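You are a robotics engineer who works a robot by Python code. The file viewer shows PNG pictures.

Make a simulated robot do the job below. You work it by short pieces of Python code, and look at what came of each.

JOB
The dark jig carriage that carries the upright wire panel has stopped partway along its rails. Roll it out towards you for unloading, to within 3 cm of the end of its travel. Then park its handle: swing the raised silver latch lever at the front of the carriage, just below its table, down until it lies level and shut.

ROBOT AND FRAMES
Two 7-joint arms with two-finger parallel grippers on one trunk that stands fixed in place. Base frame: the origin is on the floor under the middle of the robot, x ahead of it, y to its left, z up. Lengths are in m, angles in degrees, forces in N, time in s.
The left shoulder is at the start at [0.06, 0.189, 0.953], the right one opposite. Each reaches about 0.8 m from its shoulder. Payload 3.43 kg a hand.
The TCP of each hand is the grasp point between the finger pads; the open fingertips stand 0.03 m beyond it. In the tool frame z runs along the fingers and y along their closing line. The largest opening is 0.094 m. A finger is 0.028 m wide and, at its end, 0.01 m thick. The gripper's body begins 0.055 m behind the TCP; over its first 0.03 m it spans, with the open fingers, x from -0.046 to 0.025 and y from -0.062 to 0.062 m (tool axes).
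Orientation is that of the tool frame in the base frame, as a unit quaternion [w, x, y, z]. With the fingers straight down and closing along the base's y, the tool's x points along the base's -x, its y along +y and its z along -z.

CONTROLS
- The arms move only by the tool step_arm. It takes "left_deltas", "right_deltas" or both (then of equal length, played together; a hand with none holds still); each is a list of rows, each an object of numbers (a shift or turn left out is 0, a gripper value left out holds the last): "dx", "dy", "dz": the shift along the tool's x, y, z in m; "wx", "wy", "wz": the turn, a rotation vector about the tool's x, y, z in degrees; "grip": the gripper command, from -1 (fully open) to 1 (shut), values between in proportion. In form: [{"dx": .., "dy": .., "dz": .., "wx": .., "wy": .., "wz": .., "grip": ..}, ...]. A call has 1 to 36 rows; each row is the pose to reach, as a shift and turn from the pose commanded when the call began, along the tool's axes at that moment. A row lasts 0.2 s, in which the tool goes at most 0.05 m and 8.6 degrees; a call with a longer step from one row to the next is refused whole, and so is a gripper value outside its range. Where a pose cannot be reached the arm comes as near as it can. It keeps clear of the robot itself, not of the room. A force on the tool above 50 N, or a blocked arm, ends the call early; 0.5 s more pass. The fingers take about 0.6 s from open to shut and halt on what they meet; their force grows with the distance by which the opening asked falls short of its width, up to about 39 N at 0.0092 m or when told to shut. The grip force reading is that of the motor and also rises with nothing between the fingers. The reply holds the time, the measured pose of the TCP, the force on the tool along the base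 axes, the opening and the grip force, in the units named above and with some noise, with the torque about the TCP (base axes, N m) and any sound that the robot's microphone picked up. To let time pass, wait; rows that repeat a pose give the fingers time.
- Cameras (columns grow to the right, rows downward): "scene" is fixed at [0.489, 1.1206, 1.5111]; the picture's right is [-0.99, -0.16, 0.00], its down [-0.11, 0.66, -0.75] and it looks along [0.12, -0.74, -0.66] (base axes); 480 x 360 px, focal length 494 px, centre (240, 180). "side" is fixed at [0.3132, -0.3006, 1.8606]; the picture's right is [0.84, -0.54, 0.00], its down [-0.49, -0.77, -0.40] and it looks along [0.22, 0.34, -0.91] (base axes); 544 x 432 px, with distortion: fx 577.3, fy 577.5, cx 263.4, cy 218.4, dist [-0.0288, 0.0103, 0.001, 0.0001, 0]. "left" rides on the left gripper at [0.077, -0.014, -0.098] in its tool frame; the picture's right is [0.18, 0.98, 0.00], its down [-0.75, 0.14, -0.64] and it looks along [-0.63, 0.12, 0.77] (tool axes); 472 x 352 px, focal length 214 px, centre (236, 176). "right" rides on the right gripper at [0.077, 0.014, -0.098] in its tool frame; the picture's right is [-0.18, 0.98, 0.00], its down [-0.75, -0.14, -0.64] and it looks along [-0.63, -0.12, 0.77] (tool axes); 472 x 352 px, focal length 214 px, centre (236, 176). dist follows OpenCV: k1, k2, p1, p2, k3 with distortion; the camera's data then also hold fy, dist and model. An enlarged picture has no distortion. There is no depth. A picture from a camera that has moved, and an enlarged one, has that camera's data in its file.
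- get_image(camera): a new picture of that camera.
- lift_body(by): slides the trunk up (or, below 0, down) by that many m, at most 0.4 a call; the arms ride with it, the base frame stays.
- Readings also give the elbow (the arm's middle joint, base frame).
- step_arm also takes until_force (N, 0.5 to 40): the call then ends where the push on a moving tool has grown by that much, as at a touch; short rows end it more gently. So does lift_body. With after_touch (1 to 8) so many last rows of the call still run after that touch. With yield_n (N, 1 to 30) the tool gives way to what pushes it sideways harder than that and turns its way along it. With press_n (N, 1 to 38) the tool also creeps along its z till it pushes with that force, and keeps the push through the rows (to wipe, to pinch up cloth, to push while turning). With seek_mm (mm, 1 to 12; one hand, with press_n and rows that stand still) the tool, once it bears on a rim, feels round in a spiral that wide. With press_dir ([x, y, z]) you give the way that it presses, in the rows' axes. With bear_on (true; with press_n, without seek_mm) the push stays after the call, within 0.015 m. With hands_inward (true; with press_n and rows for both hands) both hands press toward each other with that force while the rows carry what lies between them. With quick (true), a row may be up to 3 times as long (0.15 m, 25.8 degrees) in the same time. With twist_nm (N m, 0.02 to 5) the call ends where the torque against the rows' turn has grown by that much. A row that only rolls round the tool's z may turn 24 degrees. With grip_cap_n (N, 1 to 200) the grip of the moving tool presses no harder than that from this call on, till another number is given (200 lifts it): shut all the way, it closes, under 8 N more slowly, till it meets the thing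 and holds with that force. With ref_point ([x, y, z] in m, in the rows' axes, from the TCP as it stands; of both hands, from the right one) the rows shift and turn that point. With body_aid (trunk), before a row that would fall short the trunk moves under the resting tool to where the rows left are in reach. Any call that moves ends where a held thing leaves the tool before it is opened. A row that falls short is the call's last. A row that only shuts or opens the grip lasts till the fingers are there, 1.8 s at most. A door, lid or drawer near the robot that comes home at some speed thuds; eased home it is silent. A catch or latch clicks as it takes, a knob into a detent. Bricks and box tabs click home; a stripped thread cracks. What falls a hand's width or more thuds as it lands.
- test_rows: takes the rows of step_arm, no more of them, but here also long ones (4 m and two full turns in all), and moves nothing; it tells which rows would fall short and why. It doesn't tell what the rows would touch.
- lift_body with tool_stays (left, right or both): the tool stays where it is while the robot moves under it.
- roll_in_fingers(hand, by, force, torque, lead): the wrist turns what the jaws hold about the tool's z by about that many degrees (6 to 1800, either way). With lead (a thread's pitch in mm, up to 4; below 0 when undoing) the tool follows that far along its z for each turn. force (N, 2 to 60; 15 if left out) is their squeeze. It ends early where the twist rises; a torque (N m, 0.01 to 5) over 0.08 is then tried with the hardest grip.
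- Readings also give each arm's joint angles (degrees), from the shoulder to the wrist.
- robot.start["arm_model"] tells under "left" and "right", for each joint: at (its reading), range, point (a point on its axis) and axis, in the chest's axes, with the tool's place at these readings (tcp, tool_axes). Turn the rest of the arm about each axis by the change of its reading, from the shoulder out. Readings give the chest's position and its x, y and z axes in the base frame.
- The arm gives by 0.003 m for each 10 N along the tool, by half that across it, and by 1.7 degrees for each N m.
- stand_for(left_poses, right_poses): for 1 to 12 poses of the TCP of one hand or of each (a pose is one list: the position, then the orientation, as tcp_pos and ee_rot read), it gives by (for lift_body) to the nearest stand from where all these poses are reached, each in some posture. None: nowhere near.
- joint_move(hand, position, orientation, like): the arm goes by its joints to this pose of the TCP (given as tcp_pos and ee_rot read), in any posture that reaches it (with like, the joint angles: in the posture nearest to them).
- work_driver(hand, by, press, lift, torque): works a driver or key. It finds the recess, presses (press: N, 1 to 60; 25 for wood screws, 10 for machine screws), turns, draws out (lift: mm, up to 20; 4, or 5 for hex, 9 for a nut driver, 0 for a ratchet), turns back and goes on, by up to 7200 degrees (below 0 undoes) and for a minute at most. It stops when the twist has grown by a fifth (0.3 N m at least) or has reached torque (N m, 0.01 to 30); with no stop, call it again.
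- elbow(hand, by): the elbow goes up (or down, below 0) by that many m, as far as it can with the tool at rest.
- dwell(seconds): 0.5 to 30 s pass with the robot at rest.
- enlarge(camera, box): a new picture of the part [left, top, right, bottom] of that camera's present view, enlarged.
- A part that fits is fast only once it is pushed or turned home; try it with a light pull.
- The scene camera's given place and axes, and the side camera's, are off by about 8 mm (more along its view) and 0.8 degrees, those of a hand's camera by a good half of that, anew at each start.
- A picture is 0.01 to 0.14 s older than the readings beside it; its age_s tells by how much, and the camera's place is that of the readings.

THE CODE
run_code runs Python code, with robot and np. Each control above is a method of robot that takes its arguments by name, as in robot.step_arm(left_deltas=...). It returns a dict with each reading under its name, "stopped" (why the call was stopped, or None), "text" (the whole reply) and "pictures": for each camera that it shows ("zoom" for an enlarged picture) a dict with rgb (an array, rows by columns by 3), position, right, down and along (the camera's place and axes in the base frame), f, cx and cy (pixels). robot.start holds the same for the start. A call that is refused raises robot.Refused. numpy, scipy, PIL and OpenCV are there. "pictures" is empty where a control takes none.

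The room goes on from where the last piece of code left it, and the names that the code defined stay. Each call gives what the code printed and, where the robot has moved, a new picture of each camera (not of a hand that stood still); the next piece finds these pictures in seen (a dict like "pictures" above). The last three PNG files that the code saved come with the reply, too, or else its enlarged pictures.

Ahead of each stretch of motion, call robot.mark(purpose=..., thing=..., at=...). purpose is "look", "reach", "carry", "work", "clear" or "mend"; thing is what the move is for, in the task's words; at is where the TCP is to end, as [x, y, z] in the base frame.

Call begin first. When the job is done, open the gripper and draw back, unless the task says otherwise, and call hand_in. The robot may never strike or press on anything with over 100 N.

Request:
begin()

```text
The code runs in /workdir/runs/start0.
clock: 0.0
left_tcp_pos: [0.4734, 0.3518, 0.8033]
left_ee_rot: [0.0, -0.001, 1.0, 0.0]
left_wrist_force: [1.0, 0.2, 0.3]
left_torque: [-0.03, 0.0, 0.03]
left_width: 0.094
left_finger_force: 0.1
left_joint angles: [21.4, 31.6, 15.0, 86.8, 0.0, 46.5, -21.5]
left_elbow: [0.2671, 0.2706, 1.1733]
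right_tcp_pos: [0.4499, -0.0035, 0.7106]
right_ee_rot: [0.0, -0.001, 1.0, 0.0]
right_wrist_force: [0.1, 0.0, -0.7]
right_torque: [-0.01, -0.01, -0.02]
right_width: 0.094
right_finger_force: 0.1
right_joint angles: [-25.3, 35.2, 29.0, 81.8, 0.0, 33.9, 25.3]
right_elbow: [0.286, -0.0813, 1.1198]
trunk travel left (down, up): [-0.525, 0.465]
chest position: [0.0012, 0.0005, 0.9523]
chest axes: [[1.0, 0.0, -0.0019], [0.0, 1.0, -0.001], [0.0019, 0.001, 1.0]]
at 0 s; pictures: scene, right, left, side
```

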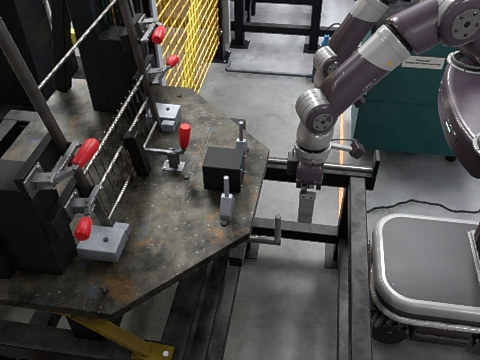

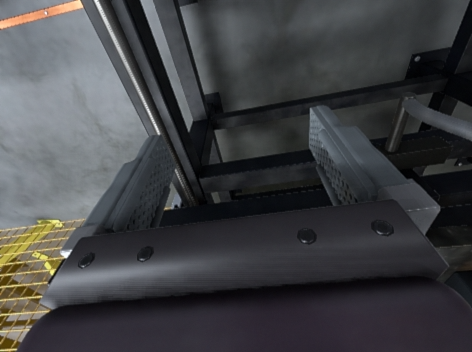

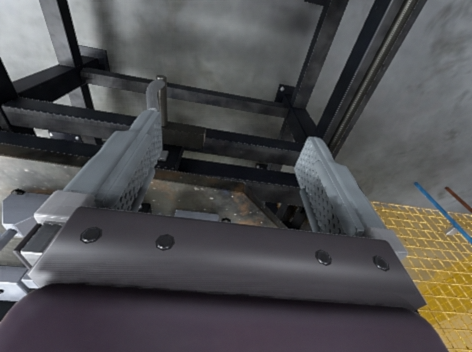

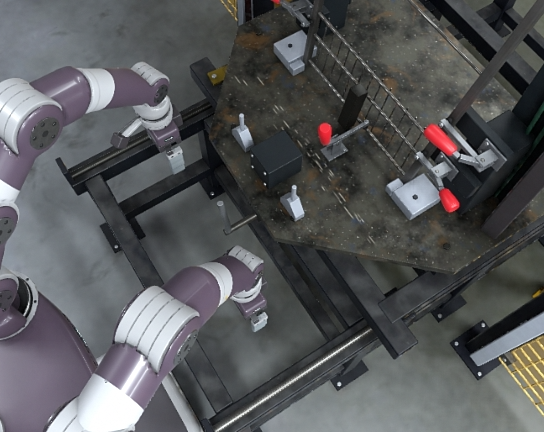

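```python
from PIL import Image
import os
print(robot.start.keys())
for k,v in robot.start['pictures'].items():
    print(k, {a:(b if a!='rgb' else b.shape) for a,b in v.items()})
def save(p,name,scale=1):
    im=Image.fromarray(p['rgb'].astype('uint8'))
    if scale!=1: im=im.resize((int(im.width*scale),int(im.height*scale)),Image.LANCZOS)
    im.save(name)
z1=robot.enlarge(camera='scene',box=[200,140,380,275])
z2=robot.enlarge(camera='side',box=[170,130,320,250])
for z in (z1,z2):
    print({a:(b if a!='rgb' else b.shape) for a,b in z['pictures']['zoom'].items()})
print(robot.start['arm_model'])
```

```text
dict_keys(['stopped', 'text', 'clock', 'left_tcp_pos', 'left_ee_rot', 'left_wrist_force', 'left_torque', 'left_width', 'left_finger_force', 'left_joint angles', 'left_elbow', 'right_tcp_pos', 'right_ee_rot', 'right_wrist_force', 'right_torque', 'right_width', 'right_finger_force', 'right_joint angles', 'right_elbow', 'trunk travel left (down, up)', 'chest position', 'chest axes', 'pictures', 'arm_model'])
scene {'position': array([0.489 , 1.1206, 1.5111]), 'right': array([-0.9866, -0.1634,  0.    ]), 'down': array([-0.1085,  0.6553, -0.7476]), 'along': array([ 0.1222, -0.7375, -0.6642]), 'f': 494.5, 'cx': 240.0, 'cy': 180.0, 'age_s': 0.024, 'rgb': (360, 480, 3)}
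right {'position': array([0.3728, 0.0092, 0.8077]), 'right': array([1.835e-01, 9.830e-01, 2.000e-04]), 'down': array([ 0.7534, -0.1407,  0.6424]), 'along': array([ 0.6315, -0.1178, -0.7664]), 'f': 214.3, 'cx': 236.0, 'cy': 176.0, 'age_s': 0.043, 'rgb': (352, 472, 3)}
left {'position': array([0.3968, 0.3361, 0.9024]), 'right': array([-0.1837,  0.983 , -0.002 ]), 'down': array([0.7544, 0.1422, 0.6408]), 'along': array([ 0.6301,  0.1162, -0.7677]), 'f': 214.3, 'cx': 236.0, 'cy': 176.0, 'age_s': 0.026, 'rgb': (352, 472, 3)}
side {'position': array([ 0.3132, -0.3006,  1.8606]), 'right': array([ 0.8425, -0.5388,  0.    ]), 'down': array([-0.4929, -0.7708, -0.4036]), 'along': array([ 0.2174,  0.34  , -0.9149]), 'f': 577.3, 'cx': 263.4, 'cy': 218.4, 'fy': 577.5, 'dist': array([-0.0288,  0.0103,  0.001 ,  0.0001,  0.    ]), 'model': 'radial', 'age_s': 0.019, 'rgb': (432, 544, 3)}
{'position': array([0.489 , 1.1206, 1.5111]), 'right': array([-0.9866, -0.1634,  0.    ]), 'down': array([-0.1085,  0.6553, -0.7476]), 'along': array([ 0.1222, -0.7375, -0.6642]), 'f': 1318.8, 'cx': 106.7, 'cy': 106.7, 'age_s': 0.024, 'rgb': (360, 480, 3)}
{'position': array([ 0.3132, -0.3006,  1.8606]), 'right': array([ 0.8425, -0.5388,  0.    ]), 'down': array([-0.4929, -0.7708, -0.4036]), 'along': array([ 0.2174,  0.34  , -0.9149]), 'f': 2090.6, 'cx': 338.7, 'cy': 320.7, 'age_s': 0.019, 'rgb': (435, 544, 3)}
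{'left': {'at': [21.44, 31.6, 15.05, 86.76, 0.03, 46.53, -21.46], 'range': [[-129.0, 129.0], [-18.0, 155.0], [-26.0, 95.0], [2.0, 147.0], [-164.0, 164.0], [-115.0, 55.0], [-172.0, 172.0]], 'point': [[0.0583, 0.1879, -0.0993], [0.0581, 0.1878, 0.0007], [0.1353, 0.2181, 0.1361], [0.2648, 0.2689, 0.2202], [0.3455, 0.3006, 0.1861], [0.4702, 0.3496, 0.06], [0.4704, 0.3497, -0.01]], 'axis': [[-0.0019, -0.001, 1.0], [-0.3655, 0.9308, 0.0003], [-0.3655, 0.9308, 0.0003], [-0.3655, 0.9308, 0.0003], [-0.6776, -0.2662, 0.6856], [-0.3658, 0.9307, -0.0001], [-0.0031, -0.0011, 1.0]], 'slides': [False, False, False, False, False, False, False], 'tcp': [0.4708, 0.3498, -0.145], 'tool_axes': [[-1.0, 0.0001, -0.0031], [0.0, 1.0, 0.0011], [0.0031, 0.0011, -1.0]]}, 'right': {'at': [-25.28, 35.16, 28.98, 81.83, -0.04, 33.94, 25.31], 'range': [[-129.0, 129.0], [-18.0, 155.0], [-26.0, 95.0], [2.0, 147.0], [-164.0, 164.0], [-115.0, 55.0], [-172.0, 172.0]], 'point': [[0.0583, -0.1897, -0.0997], [0.0581, -0.1898, 0.0003], [0.1406, -0.1509, 0.1303], [0.2833, -0.0835, 0.1687], [0.3532, -0.0505, 0.1166], [0.4466, -0.0064, -0.0356], [0.4468, -0.0063, -0.1056]], 'axis': [[0.0019, 0.001, -1.0], [-0.427, 0.9042, 0.0001], [-0.427, 0.9042, 0.0001], [-0.427, 0.9042, 0.0001], [0.5076, 0.2398, -0.8275], [-0.4276, 0.904, -0.0003], [0.0035, 0.0013, -1.0]], 'slides': [False, False, False, False, False, False, False], 'tcp': [0.4473, -0.0061, -0.2406], 'tool_axes': [[-1.0, 0.0, -0.0035], [0.0, 1.0, 0.0013], [0.0035, 0.0013, -1.0]]}}
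at 0 s; pictures: 002_zoom.png, 003_zoom.png
```

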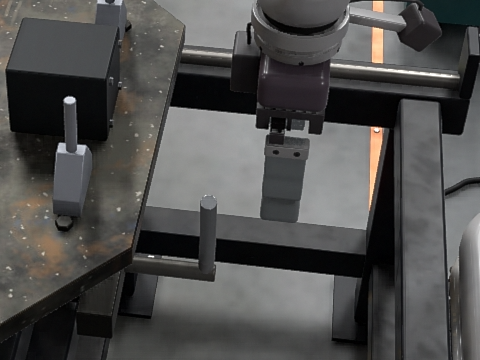

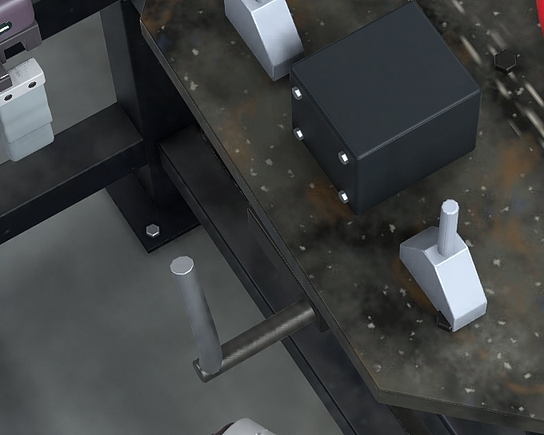

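```python
Z={}
Z['sc']=robot.enlarge(camera='scene',box=[230,200,310,260])['pictures']['zoom']
Z['si']=robot.enlarge(camera='side',box=[200,185,290,255])['pictures']['zoom']
Z['le']=robot.enlarge(camera='left',box=[110,60,230,160])['pictures']['zoom']
save(Z['sc'],'a.png',2);save(Z['si'],'b.png',2);save(Z['le'],'c.png',2)
```

```text
at 0 s; pictures: a.png, b.png, c.png
```

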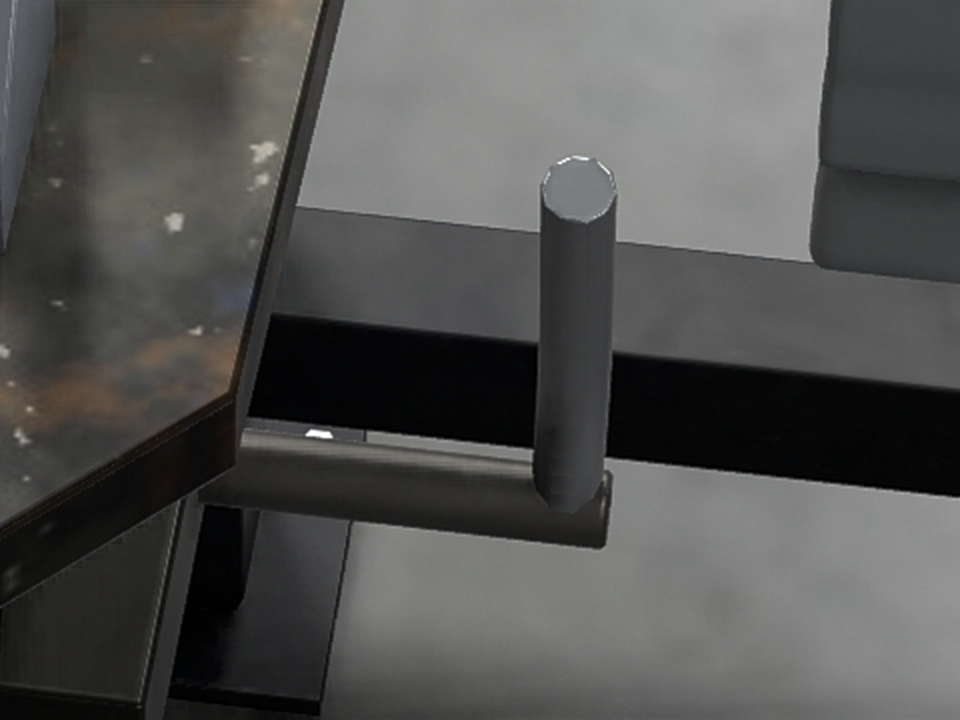

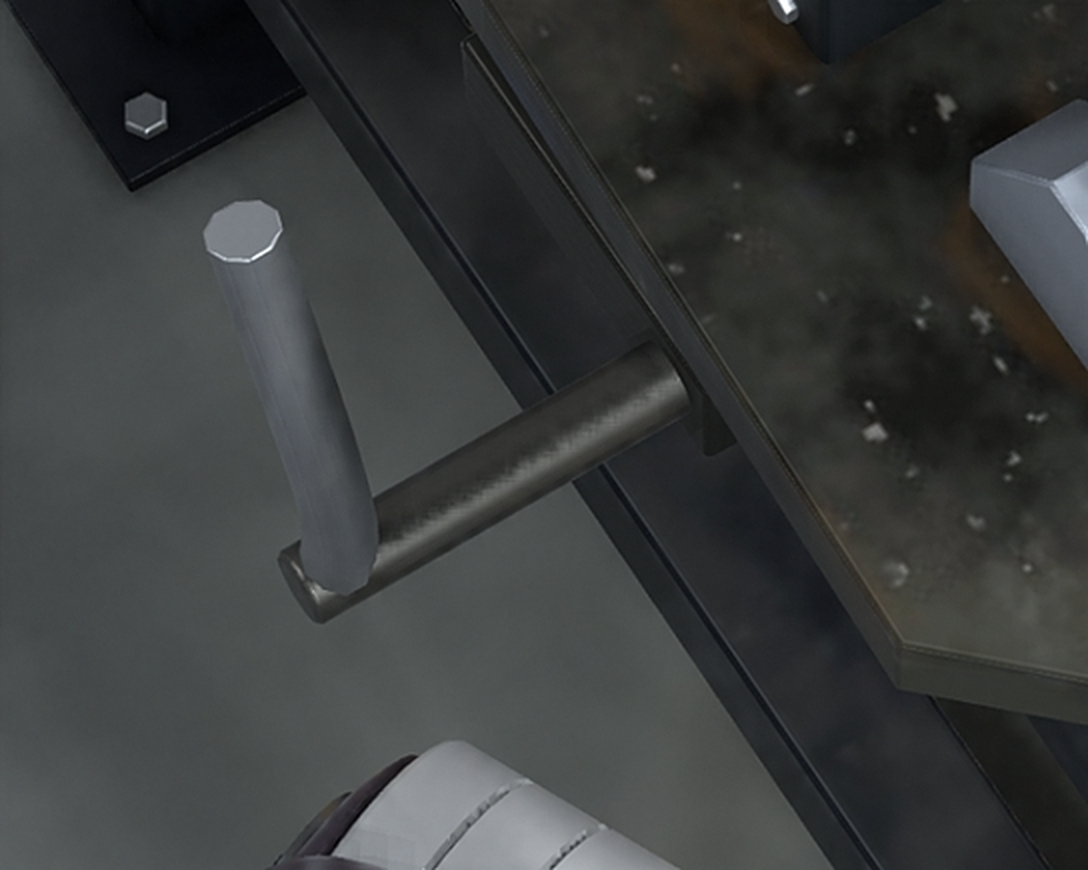

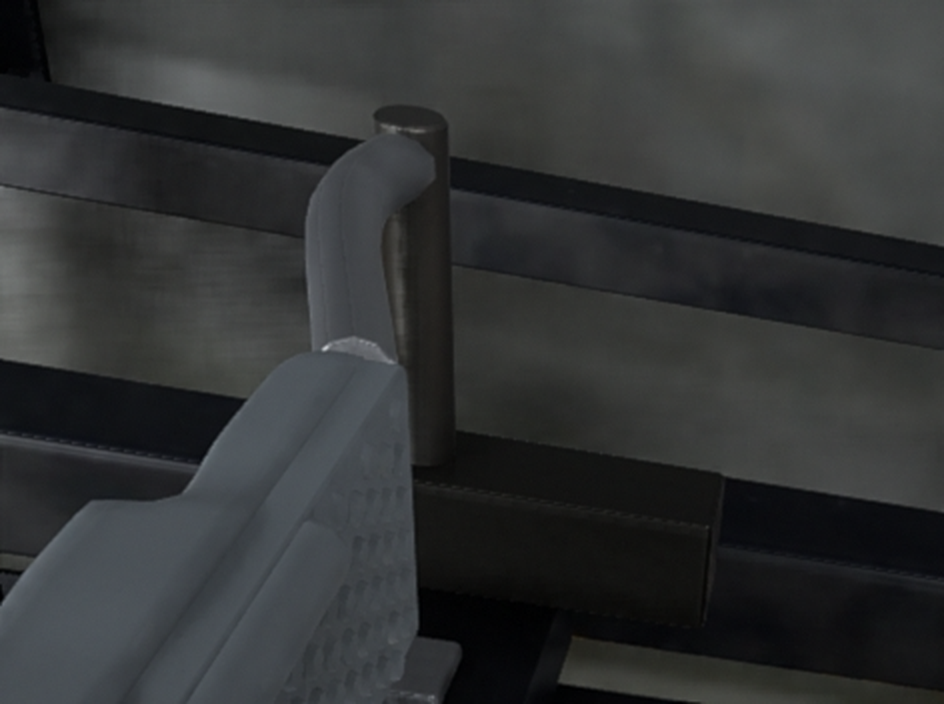

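```python
P=robot.start['pictures']
save(P['scene'],'a.png',3);save(P['side'],'b.png',3);
Z['ri']=robot.enlarge(camera='right',box=[340,50,472,180])['pictures']['zoom']
save(Z['ri'],'c.png',2)
```

```text
at 0 s; pictures: a.png, b.png, c.png
```

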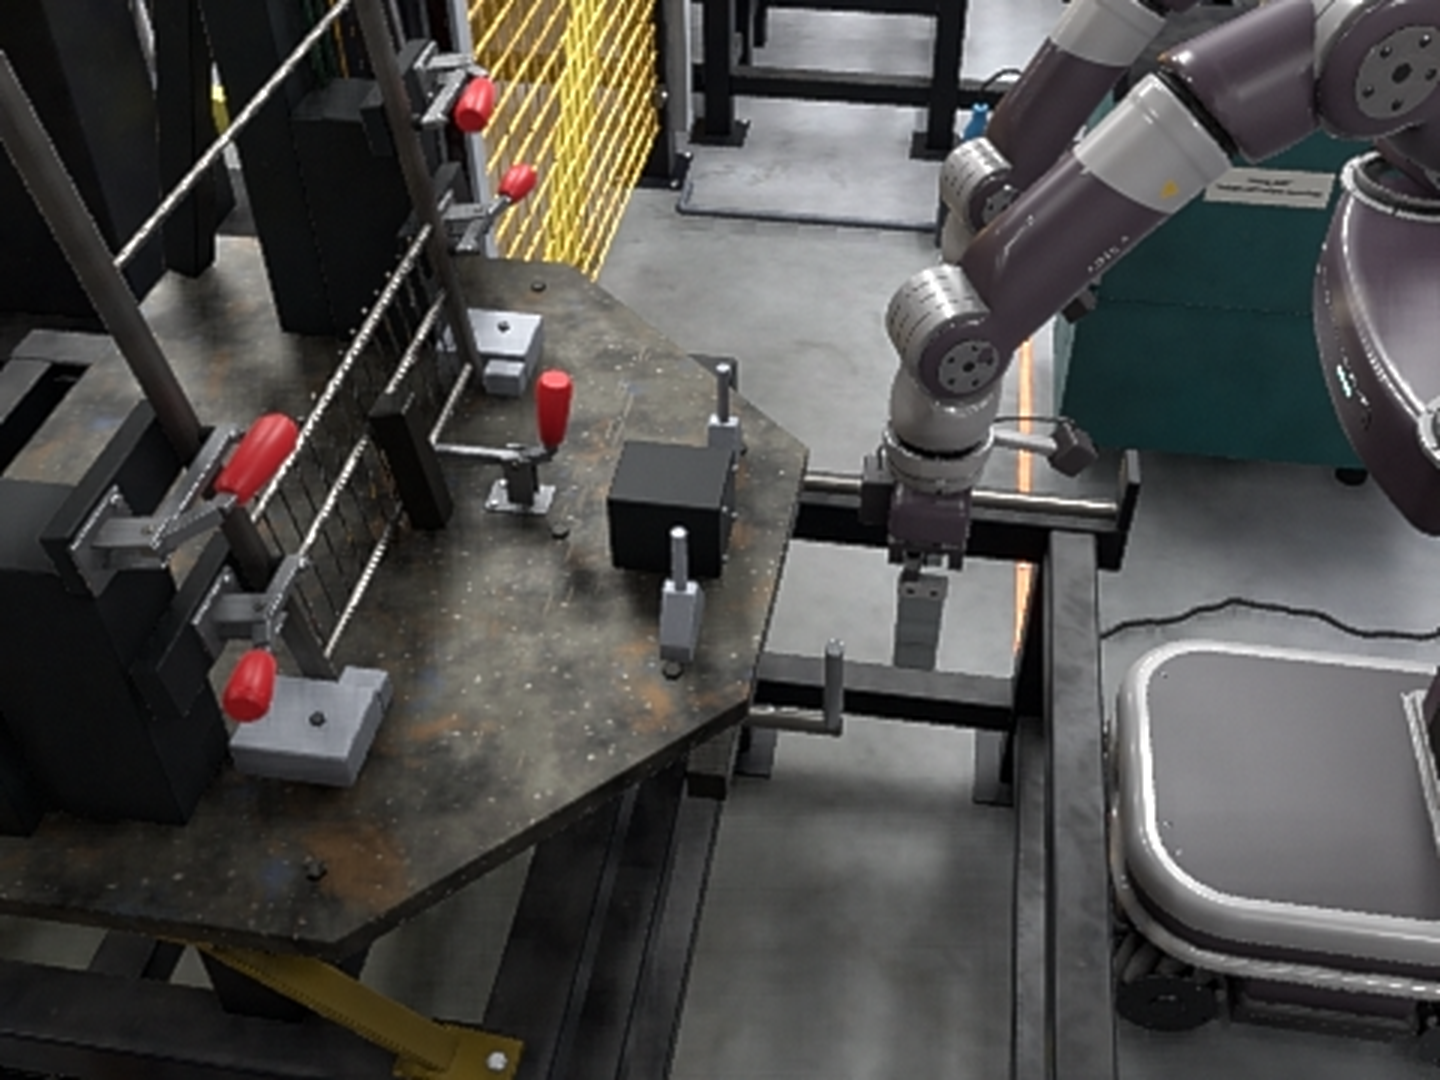

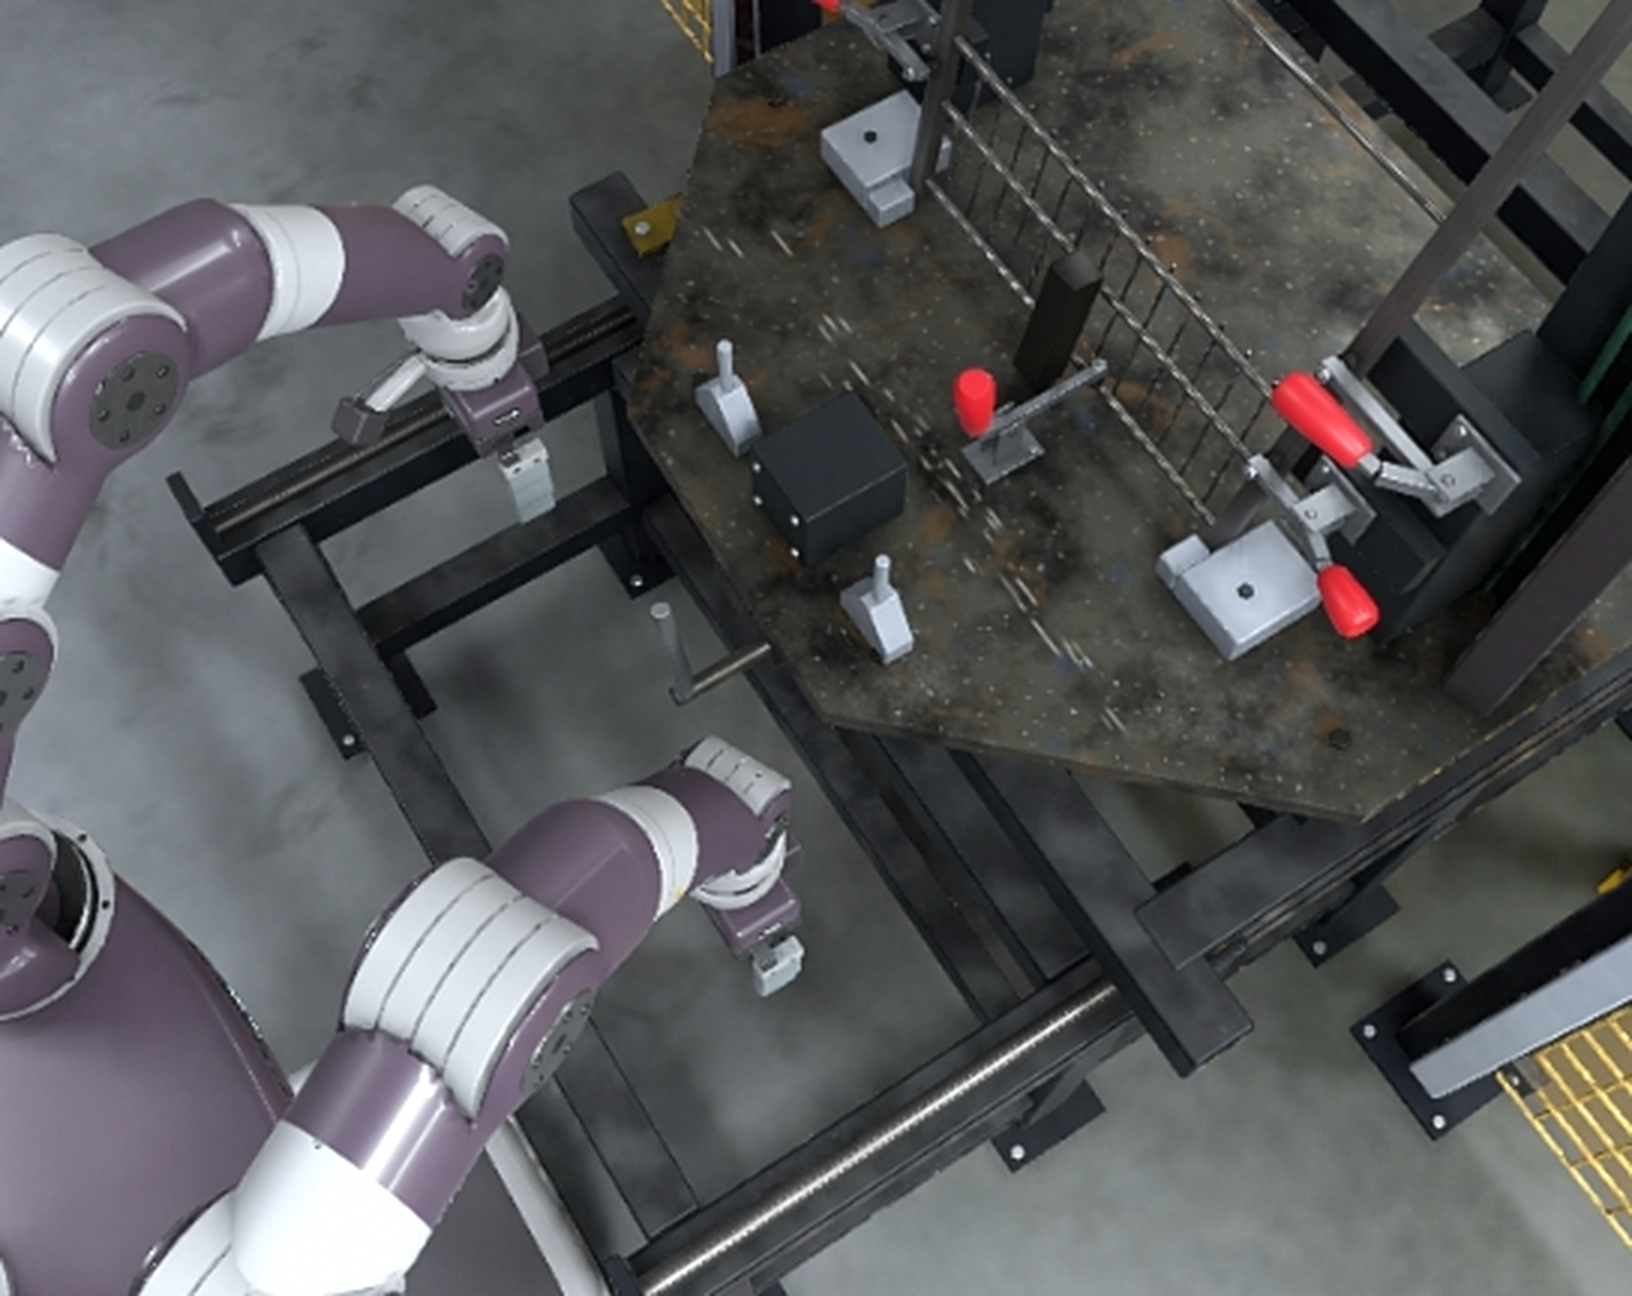

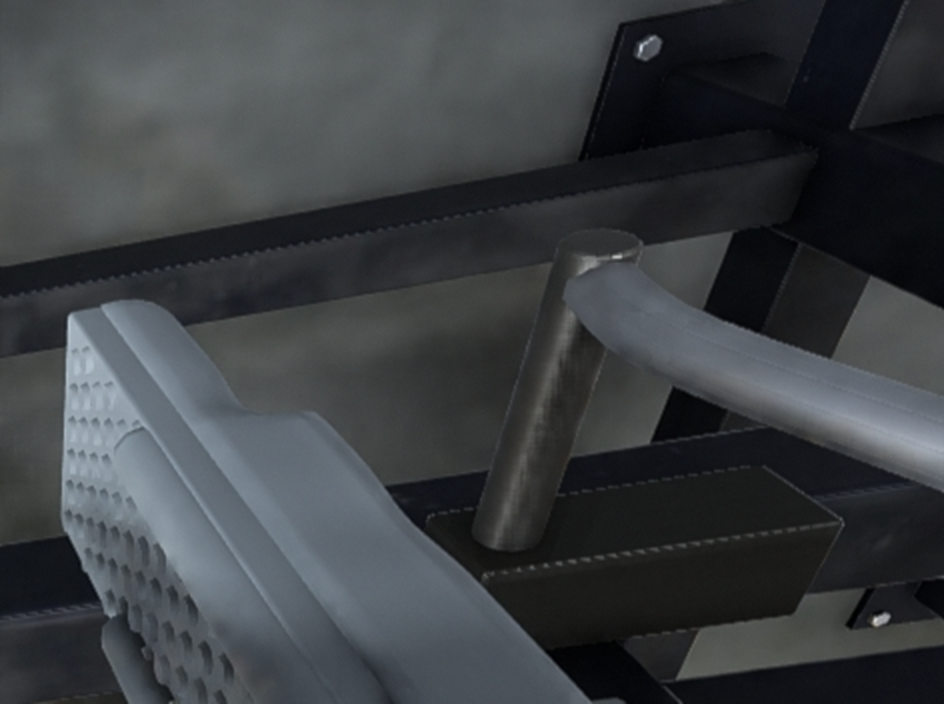

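```python
import cv2
def ray(p,u,v):
    f=p['f']; fy=p.get('fy',f)
    x=(u-p['cx'])/f; y=(v-p['cy'])/fy
    if 'dist' in p and p['dist'] is not None:
        K=np.array([[f,0,p['cx']],[0,fy,p['cy']],[0,0,1]])
        x,y=cv2.undistortPoints(np.array([[[u,v]]],float),K,np.array(p['dist']))[0,0]
    d=np.array(p['along'])+x*np.array(p['right'])+y*np.array(p['down'])
    return np.array(p['position']),d/np.linalg.norm(d)
def tri(*obs):
    A=np.zeros((3,3));b=np.zeros(3);R=[]
    for p,u,v in obs:
        o,d=ray(p,u,v);M=np.eye(3)-np.outer(d,d);A+=M;b+=M@o;R.append((o,M))
    X=np.linalg.solve(A,b)
    return X,[round(float(np.linalg.norm(M@(X-o))),4) for o,M in R]
def onz(p,u,v,z):
    o,d=ray(p,u,v);return o+d*(z-o[2])/d[2]
def onx(p,u,v,x):
    o,d=ray(p,u,v);return o+d*(x-o[0])/d[0]
def proj(p,X):
    r=np.array(X)-p['position'];z=r@p['along'];x=r@p['right']/z;y=r@p['down']/z
    if 'dist' in p and p['dist'] is not None:
        k1,k2,p1,p2,k3=p['dist'];r2=x*x+y*y;k=1+k1*r2+k2*r2*r2+k3*r2**3
        x,y=x*k+2*p1*x*y+p2*(r2+2*x*x),y*k+p1*(r2+2*y*y)+2*p2*x*y
    return np.array([p['cx']+p['f']*x,p['cy']+p.get('fy',p['f'])*y])
np.set_printoptions(precision=4,suppress=True)
o=lambda k,u,v:(Z[k],u/2,v/2)
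print('top',tri(o('sc',579,188),o('si',243,231)))
print('top3',tri(o('sc',579,188),o('si',243,231),o('le',355,355)))
print('shaft end',tri(o('sc',607,510),o('si',298,588)))
print('shaft end hands',tri(o('le',411,117),o('ri',599,243)))
print('shaft end all',tri(o('sc',607,510),o('si',298,588),o('le',411,117),o('ri',599,243)))
print('shaft base hands',tri(o('le',424,455),o('ri',508,535)))
print('shaft base +side',tri(o('le',424,455),o('ri',508,535),o('si',668,376)))
print('block corner top front left',tri(o('le',709,527),o('ri',841,523)), tri(o('le',709,527),o('ri',841,523),o('si',472,38)))
print('block corner bot front left',tri(o('le',724,476),o('ri',765,466)))
s=lambda u,v:(P['scene'],u/3,v/3); d=lambda u,v:(P['side'],u/3,v/3)
print('table corner L',tri(s(750,700),d(630,415)))
print('table corner R',tri(s(808,450),d(825,712)))
print('table corner R2',tri(s(580,266),d(1365,812)))
print('table corner L2',tri(s(335,940),d(718,78)))
print('pin L',tri(s(679,532),d(725,345)))
print('pin R',tri(s(723,368),d(882,561)))
```

```text
top (array([0.5393, 0.2488, 0.6212]), [0.0031, 0.0031])
top3 (array([0.5379, 0.2475, 0.62  ]), [0.0018, 0.0049, 0.0034])
shaft end (array([0.5291, 0.2263, 0.4964]), [0.0034, 0.0034])
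shaft end hands (array([0.5233, 0.2274, 0.5046]), [0.0021, 0.0021])
shaft end all (array([0.5271, 0.2275, 0.4991]), [0.002, 0.0055, 0.0021, 0.0049])
shaft base hands (array([0.6145, 0.2283, 0.5054]), [0.0026, 0.0026])
shaft base +side (array([0.6198, 0.2274, 0.5001]), [0.0013, 0.0061, 0.0051])
block corner top front left (array([0.6147, 0.311 , 0.5207]), [0.0017, 0.0017]) (array([0.6215, 0.3116, 0.5151]), [0.0019, 0.0063, 0.0066])
block corner bot front left (array([0.6146, 0.3119, 0.4888]), [0.0021, 0.0021])
table corner L (array([0.5931, 0.3782, 0.6871]), [0.0039, 0.0039])
table corner R (array([0.5845, 0.0812, 0.6945]), [0.0028, 0.0028])
table corner R2 (array([ 0.8606, -0.1897,  0.6963]), [0.0065, 0.0065])
table corner L2 (array([0.8265, 0.6279, 0.6911]), [0.0065, 0.0065])
pin L (array([0.6542, 0.3263, 0.8004]), [0.0036, 0.0036])
pin R (array([0.6542, 0.1187, 0.8007]), [0.0018, 0.0018])
at 0 s; pictures: none, as the robot has not moved
```

```python
Z['r1']=robot.enlarge(camera='side',box=[40,40,240,200])['pictures']['zoom']
Z['r2']=robot.enlarge(camera='side',box=[190,250,430,432])['pictures']['zoom']
Z['r3']=robot.enlarge(camera='scene',box=[220,105,400,240])['pictures']['zoom']
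save(Z['r1'],'a.png',2);save(Z['r2'],'b.png',2);save(Z['r3'],'c.png',2)
```

```text
at 0 s; pictures: a.png, b.png, c.png
```

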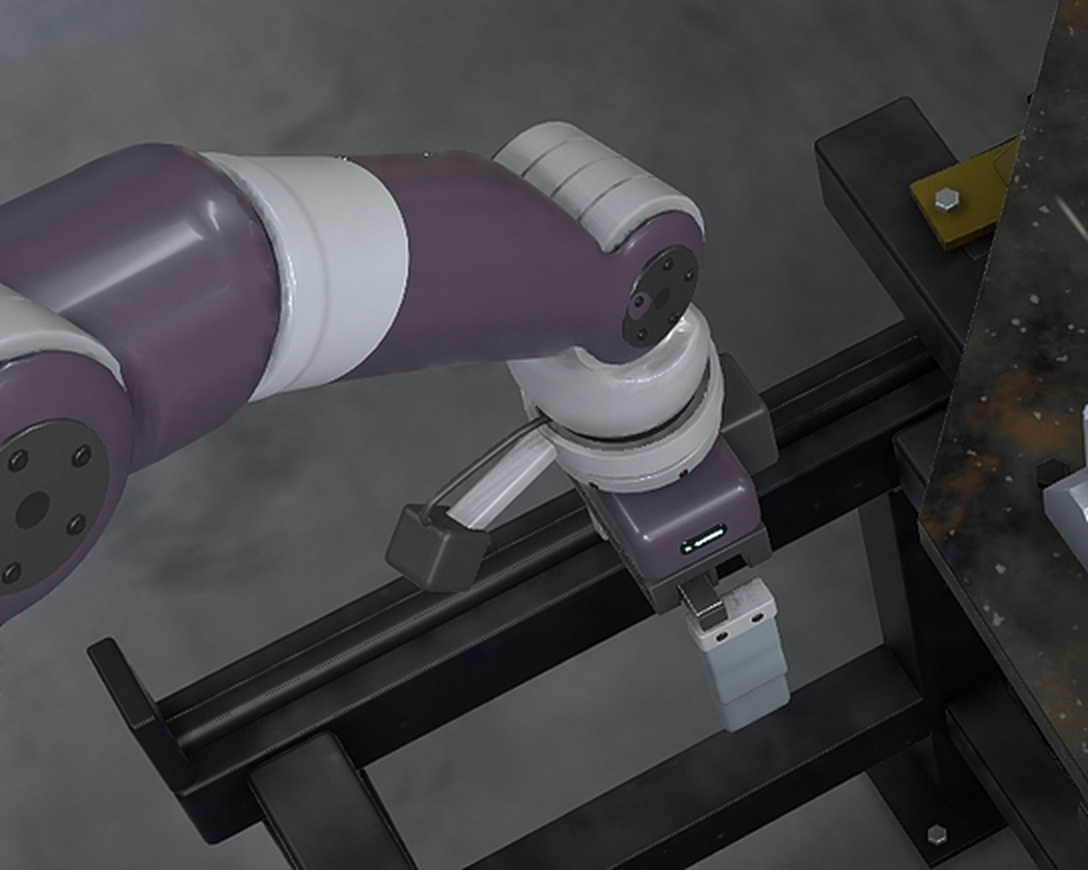

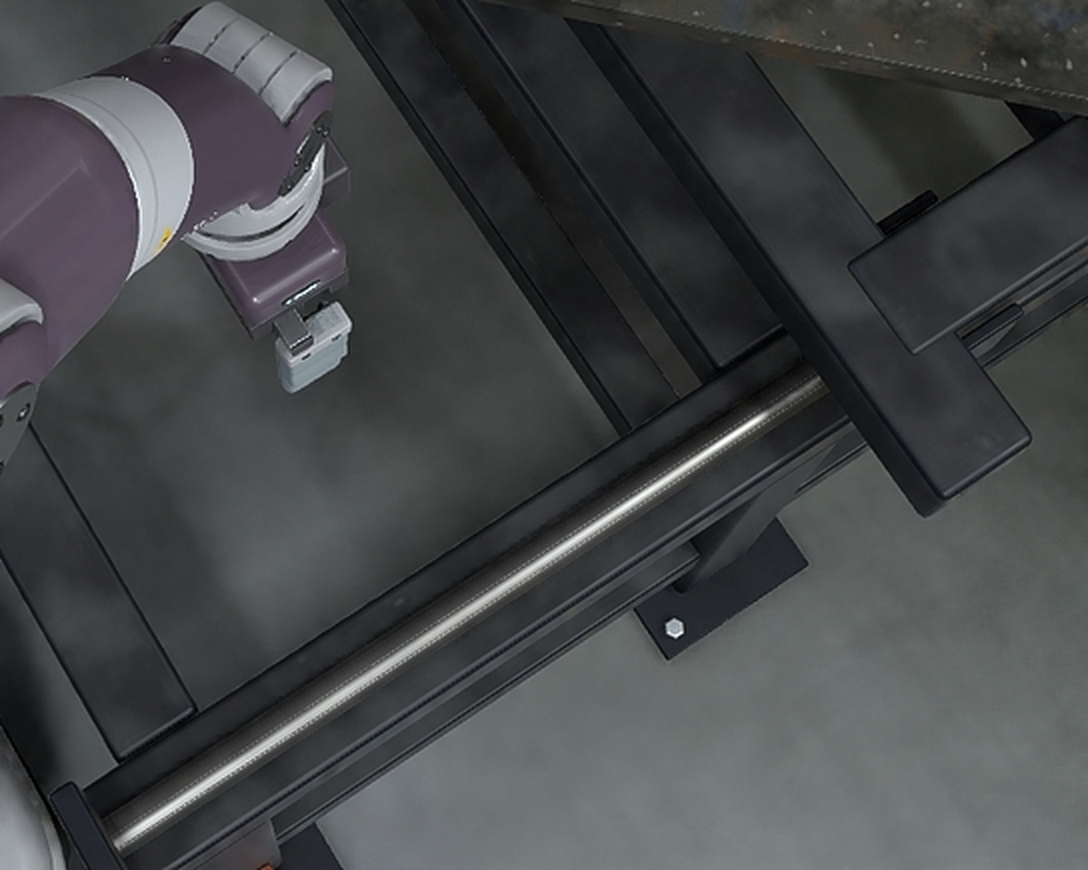

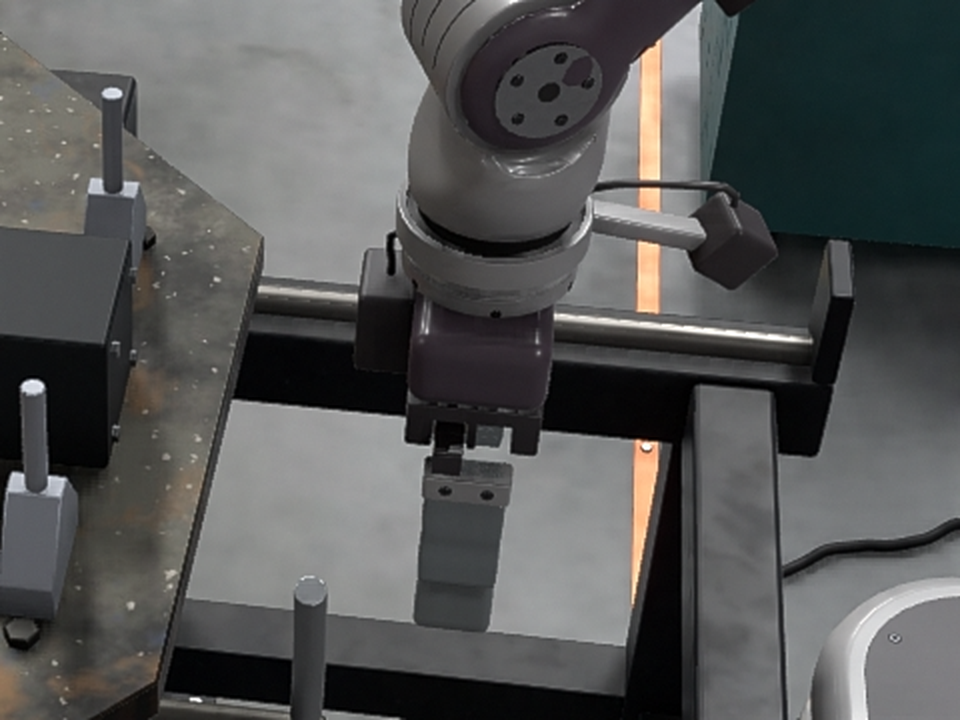

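```python
print('R stop, rail meets',tri(o('r2',118,838),o('r3',812,345)))
print('R stop top inner corner',tri(o('r2',75,783),o('r3',831,296)))
print('R crossbar near top corner',tri(o('r2',945,498),o('r3',133,78)))
print('front beam R corner far',tri(o('r2',195,712),o('r3',696,386)),'near',tri(o('r2',120,760),o('r3',773,392)))
for z in (0.42,0.44,0.46):
    a=onz(Z['r2'],118/2,838/2,z);b=onz(Z['r2'],820/2,382/2,z)
    c=onz(Z['r1'],175/2,735/2,z);e=onz(Z['r1'],925/2,355/2,z)
    f=onz(Z['r3'],812/2,345/2,z);g=onz(Z['r3'],258/2,295/2,z)
    ang=lambda a,b:np.degrees(np.arctan2(b[1]-a[1],b[0]-a[0]))
    print(z,a,b,ang(a,b),c,e,ang(c,e),f,g,ang(f,g))
for z in (0.5,0.52,0.54):
    print(z,onz(Z['r2'],945/2,498/2,z),onz(Z['r2'],1030/2,437/2,z),onz(Z['r1'],817/2,143/2,z),onz(Z['r1'],908/2,97/2,z))
# hand cameras in full
save(P['left'],'a.png',3);save(P['right'],'b.png',3)
```

```text
R stop, rail meets (array([ 0.2663, -0.1674,  0.4603]), [0.0032, 0.0032])
R stop top inner corner (array([ 0.2651, -0.1404,  0.5209]), [0.0015, 0.0015])
R crossbar near top corner (array([ 0.7014, -0.2611,  0.5449]), [0.0006, 0.0006])
front beam R corner far (array([ 0.3328, -0.1348,  0.4452]), [0.0015, 0.0015]) near (array([ 0.2873, -0.1344,  0.4473]), [0.002, 0.002])
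0.42 [ 0.2682 -0.1641  0.42  ] [ 0.7198 -0.1692  0.42  ] -0.6581265207453847 [0.2698 0.6404 0.42  ] [0.7211 0.6343 0.42  ] -0.7747372796592698 [ 0.2545 -0.2165  0.42  ] [ 0.6092 -0.2087  0.42  ] 1.2584714932286898
0.44 [ 0.2688 -0.166   0.44  ] [ 0.7142 -0.1711  0.44  ] -0.658126520745382 [0.2704 0.6273 0.44  ] [0.7154 0.6213 0.44  ] -0.7747372796592642 [ 0.2588 -0.192   0.44  ] [ 0.607  -0.1844  0.44  ] 1.2584714932287122
0.46 [ 0.2695 -0.1679  0.46  ] [ 0.7085 -0.1729  0.46  ] -0.6581265207453829 [0.271  0.6143 0.46  ] [0.7098 0.6083 0.46  ] -0.7747372796592582 [ 0.2631 -0.1675  0.46  ] [ 0.6048 -0.16    0.46  ] 1.2584714932286982
0.5 [ 0.7153 -0.2598  0.5   ] [ 0.7721 -0.2588  0.5   ] [0.7188 0.7323 0.5   ] [0.776  0.7326 0.5   ]
0.52 [ 0.7094 -0.2604  0.52  ] [ 0.7654 -0.2594  0.52  ] [0.7129 0.7172 0.52  ] [0.7692 0.7174 0.52  ]
0.54 [ 0.7035 -0.261   0.54  ] [ 0.7586 -0.26    0.54  ] [0.7069 0.702  0.54  ] [0.7624 0.7022 0.54  ]
at 0 s; pictures: a.png, b.png
```

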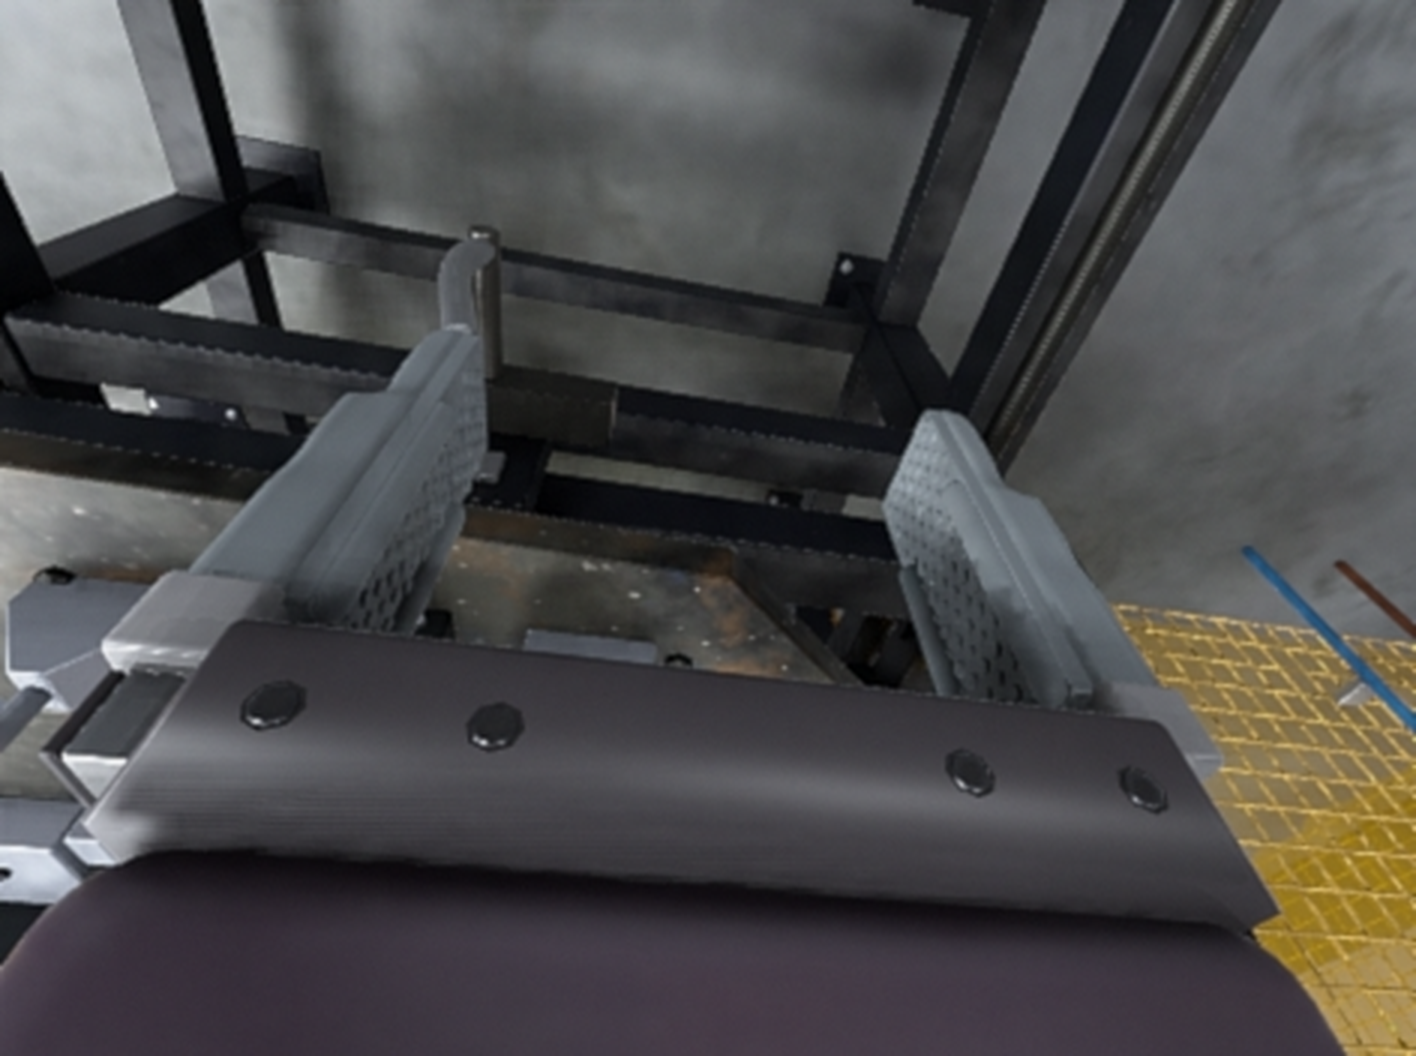

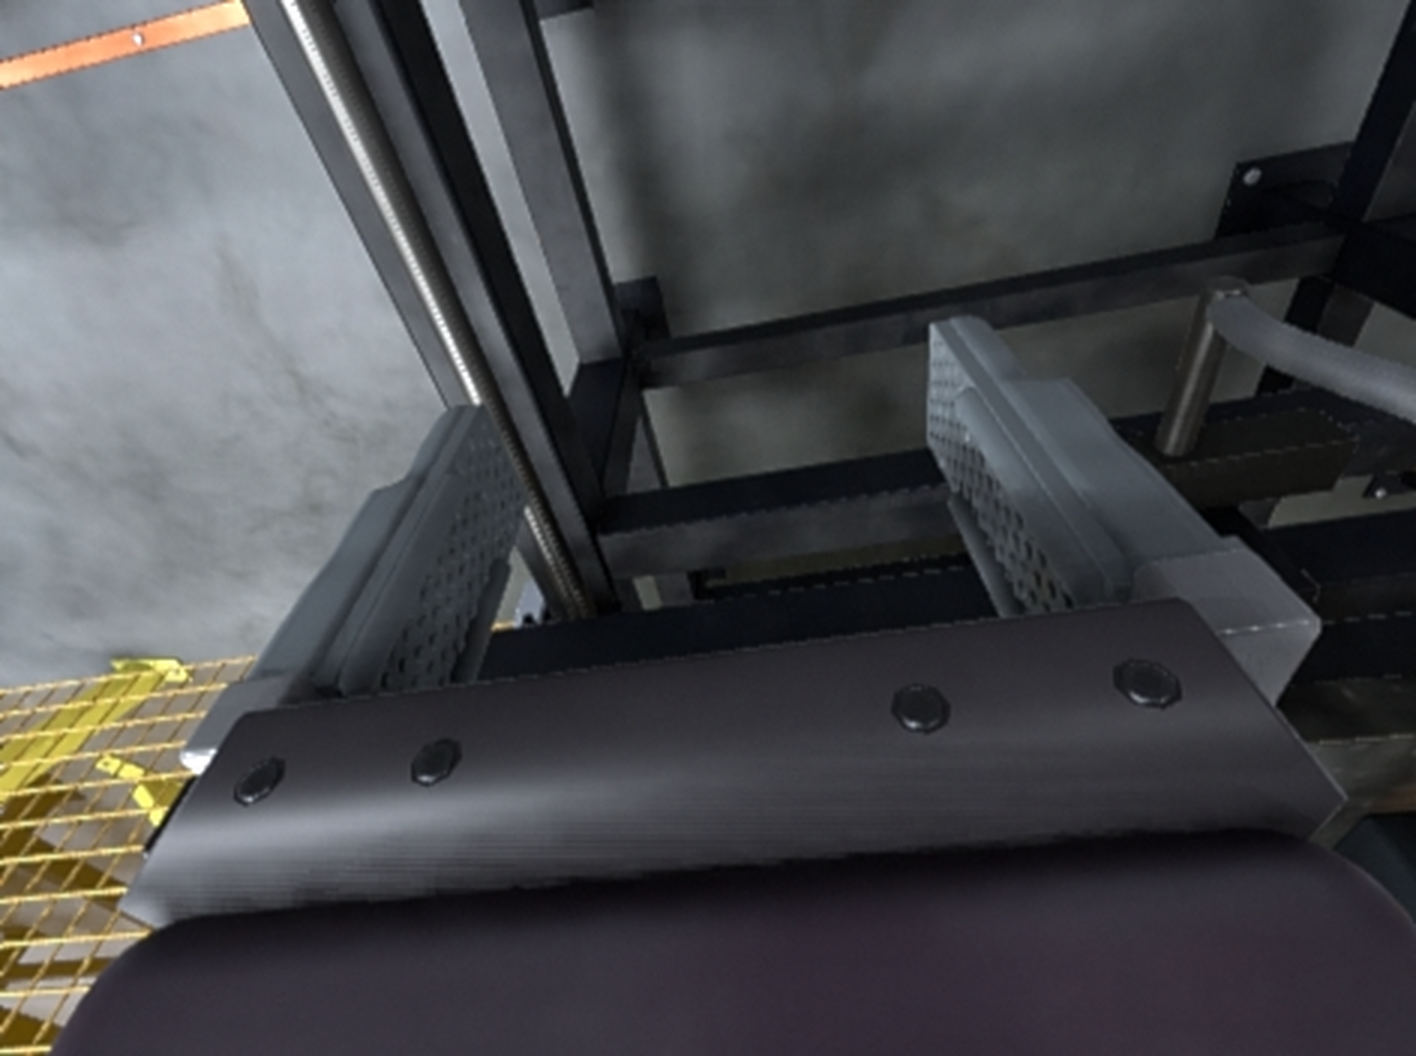

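```python
xl=0.538
print('side lever centreline')
for u,v in [(338,580),(340,540),(333,490),(315,435),(290,370),(265,300),(243,231)]:
    print(onx(Z['si'],u/2,v/2,0.540))
print('right lever centreline')
for u,v in [(595,285),(640,320),(700,355),(780,390),(860,415),(940,437)]:
    print(onx(Z['ri'],u/2,v/2,0.533))
print('left lever centreline')
for u,v in [(415,160),(380,175),(350,215),(345,270),(352,330)]:
    print(onx(Z['le'],u/2,v/2,0.533))
# rod diameter
print('dia',75/2/Z['sc']['f']*((np.array([.539,.249,.62])-Z['sc']['position'])@Z['sc']['along']))
Z['t1']=robot.enlarge(camera='scene',box=[300,0,480,200])['pictures']['zoom']
Z['t2']=robot.enlarge(camera='side',box=[0,220,260,432])['pictures']['zoom']
Z['t3']=robot.enlarge(camera='scene',box=[320,180,480,360])['pictures']['zoom']
save(Z['t1'],'a.png',2);save(Z['t2'],'b.png',2);save(Z['t3'],'c.png',2)
```

```text
side lever centreline
[0.54   0.2218 0.5   ]
[0.54   0.2177 0.5299]
[0.54   0.2176 0.5563]
[0.54   0.2226 0.5746]
[0.54   0.2302 0.5923]
[0.54   0.2373 0.6126]
[0.54   0.2428 0.6346]
right lever centreline
[0.533  0.23   0.5041]
[0.533  0.2279 0.5262]
[0.533  0.2286 0.5471]
[0.533  0.2325 0.567 ]
[0.533  0.2386 0.5812]
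[0.533  0.2449 0.5932]
left lever centreline
[0.533  0.2296 0.5124]
[0.533  0.2252 0.5268]
[0.533  0.2264 0.5548]
[0.533  0.2342 0.585 ]
[0.533  0.2437 0.6128]
dia 0.015680715043979377
at 0 s; pictures: a.png, b.png, c.png
```

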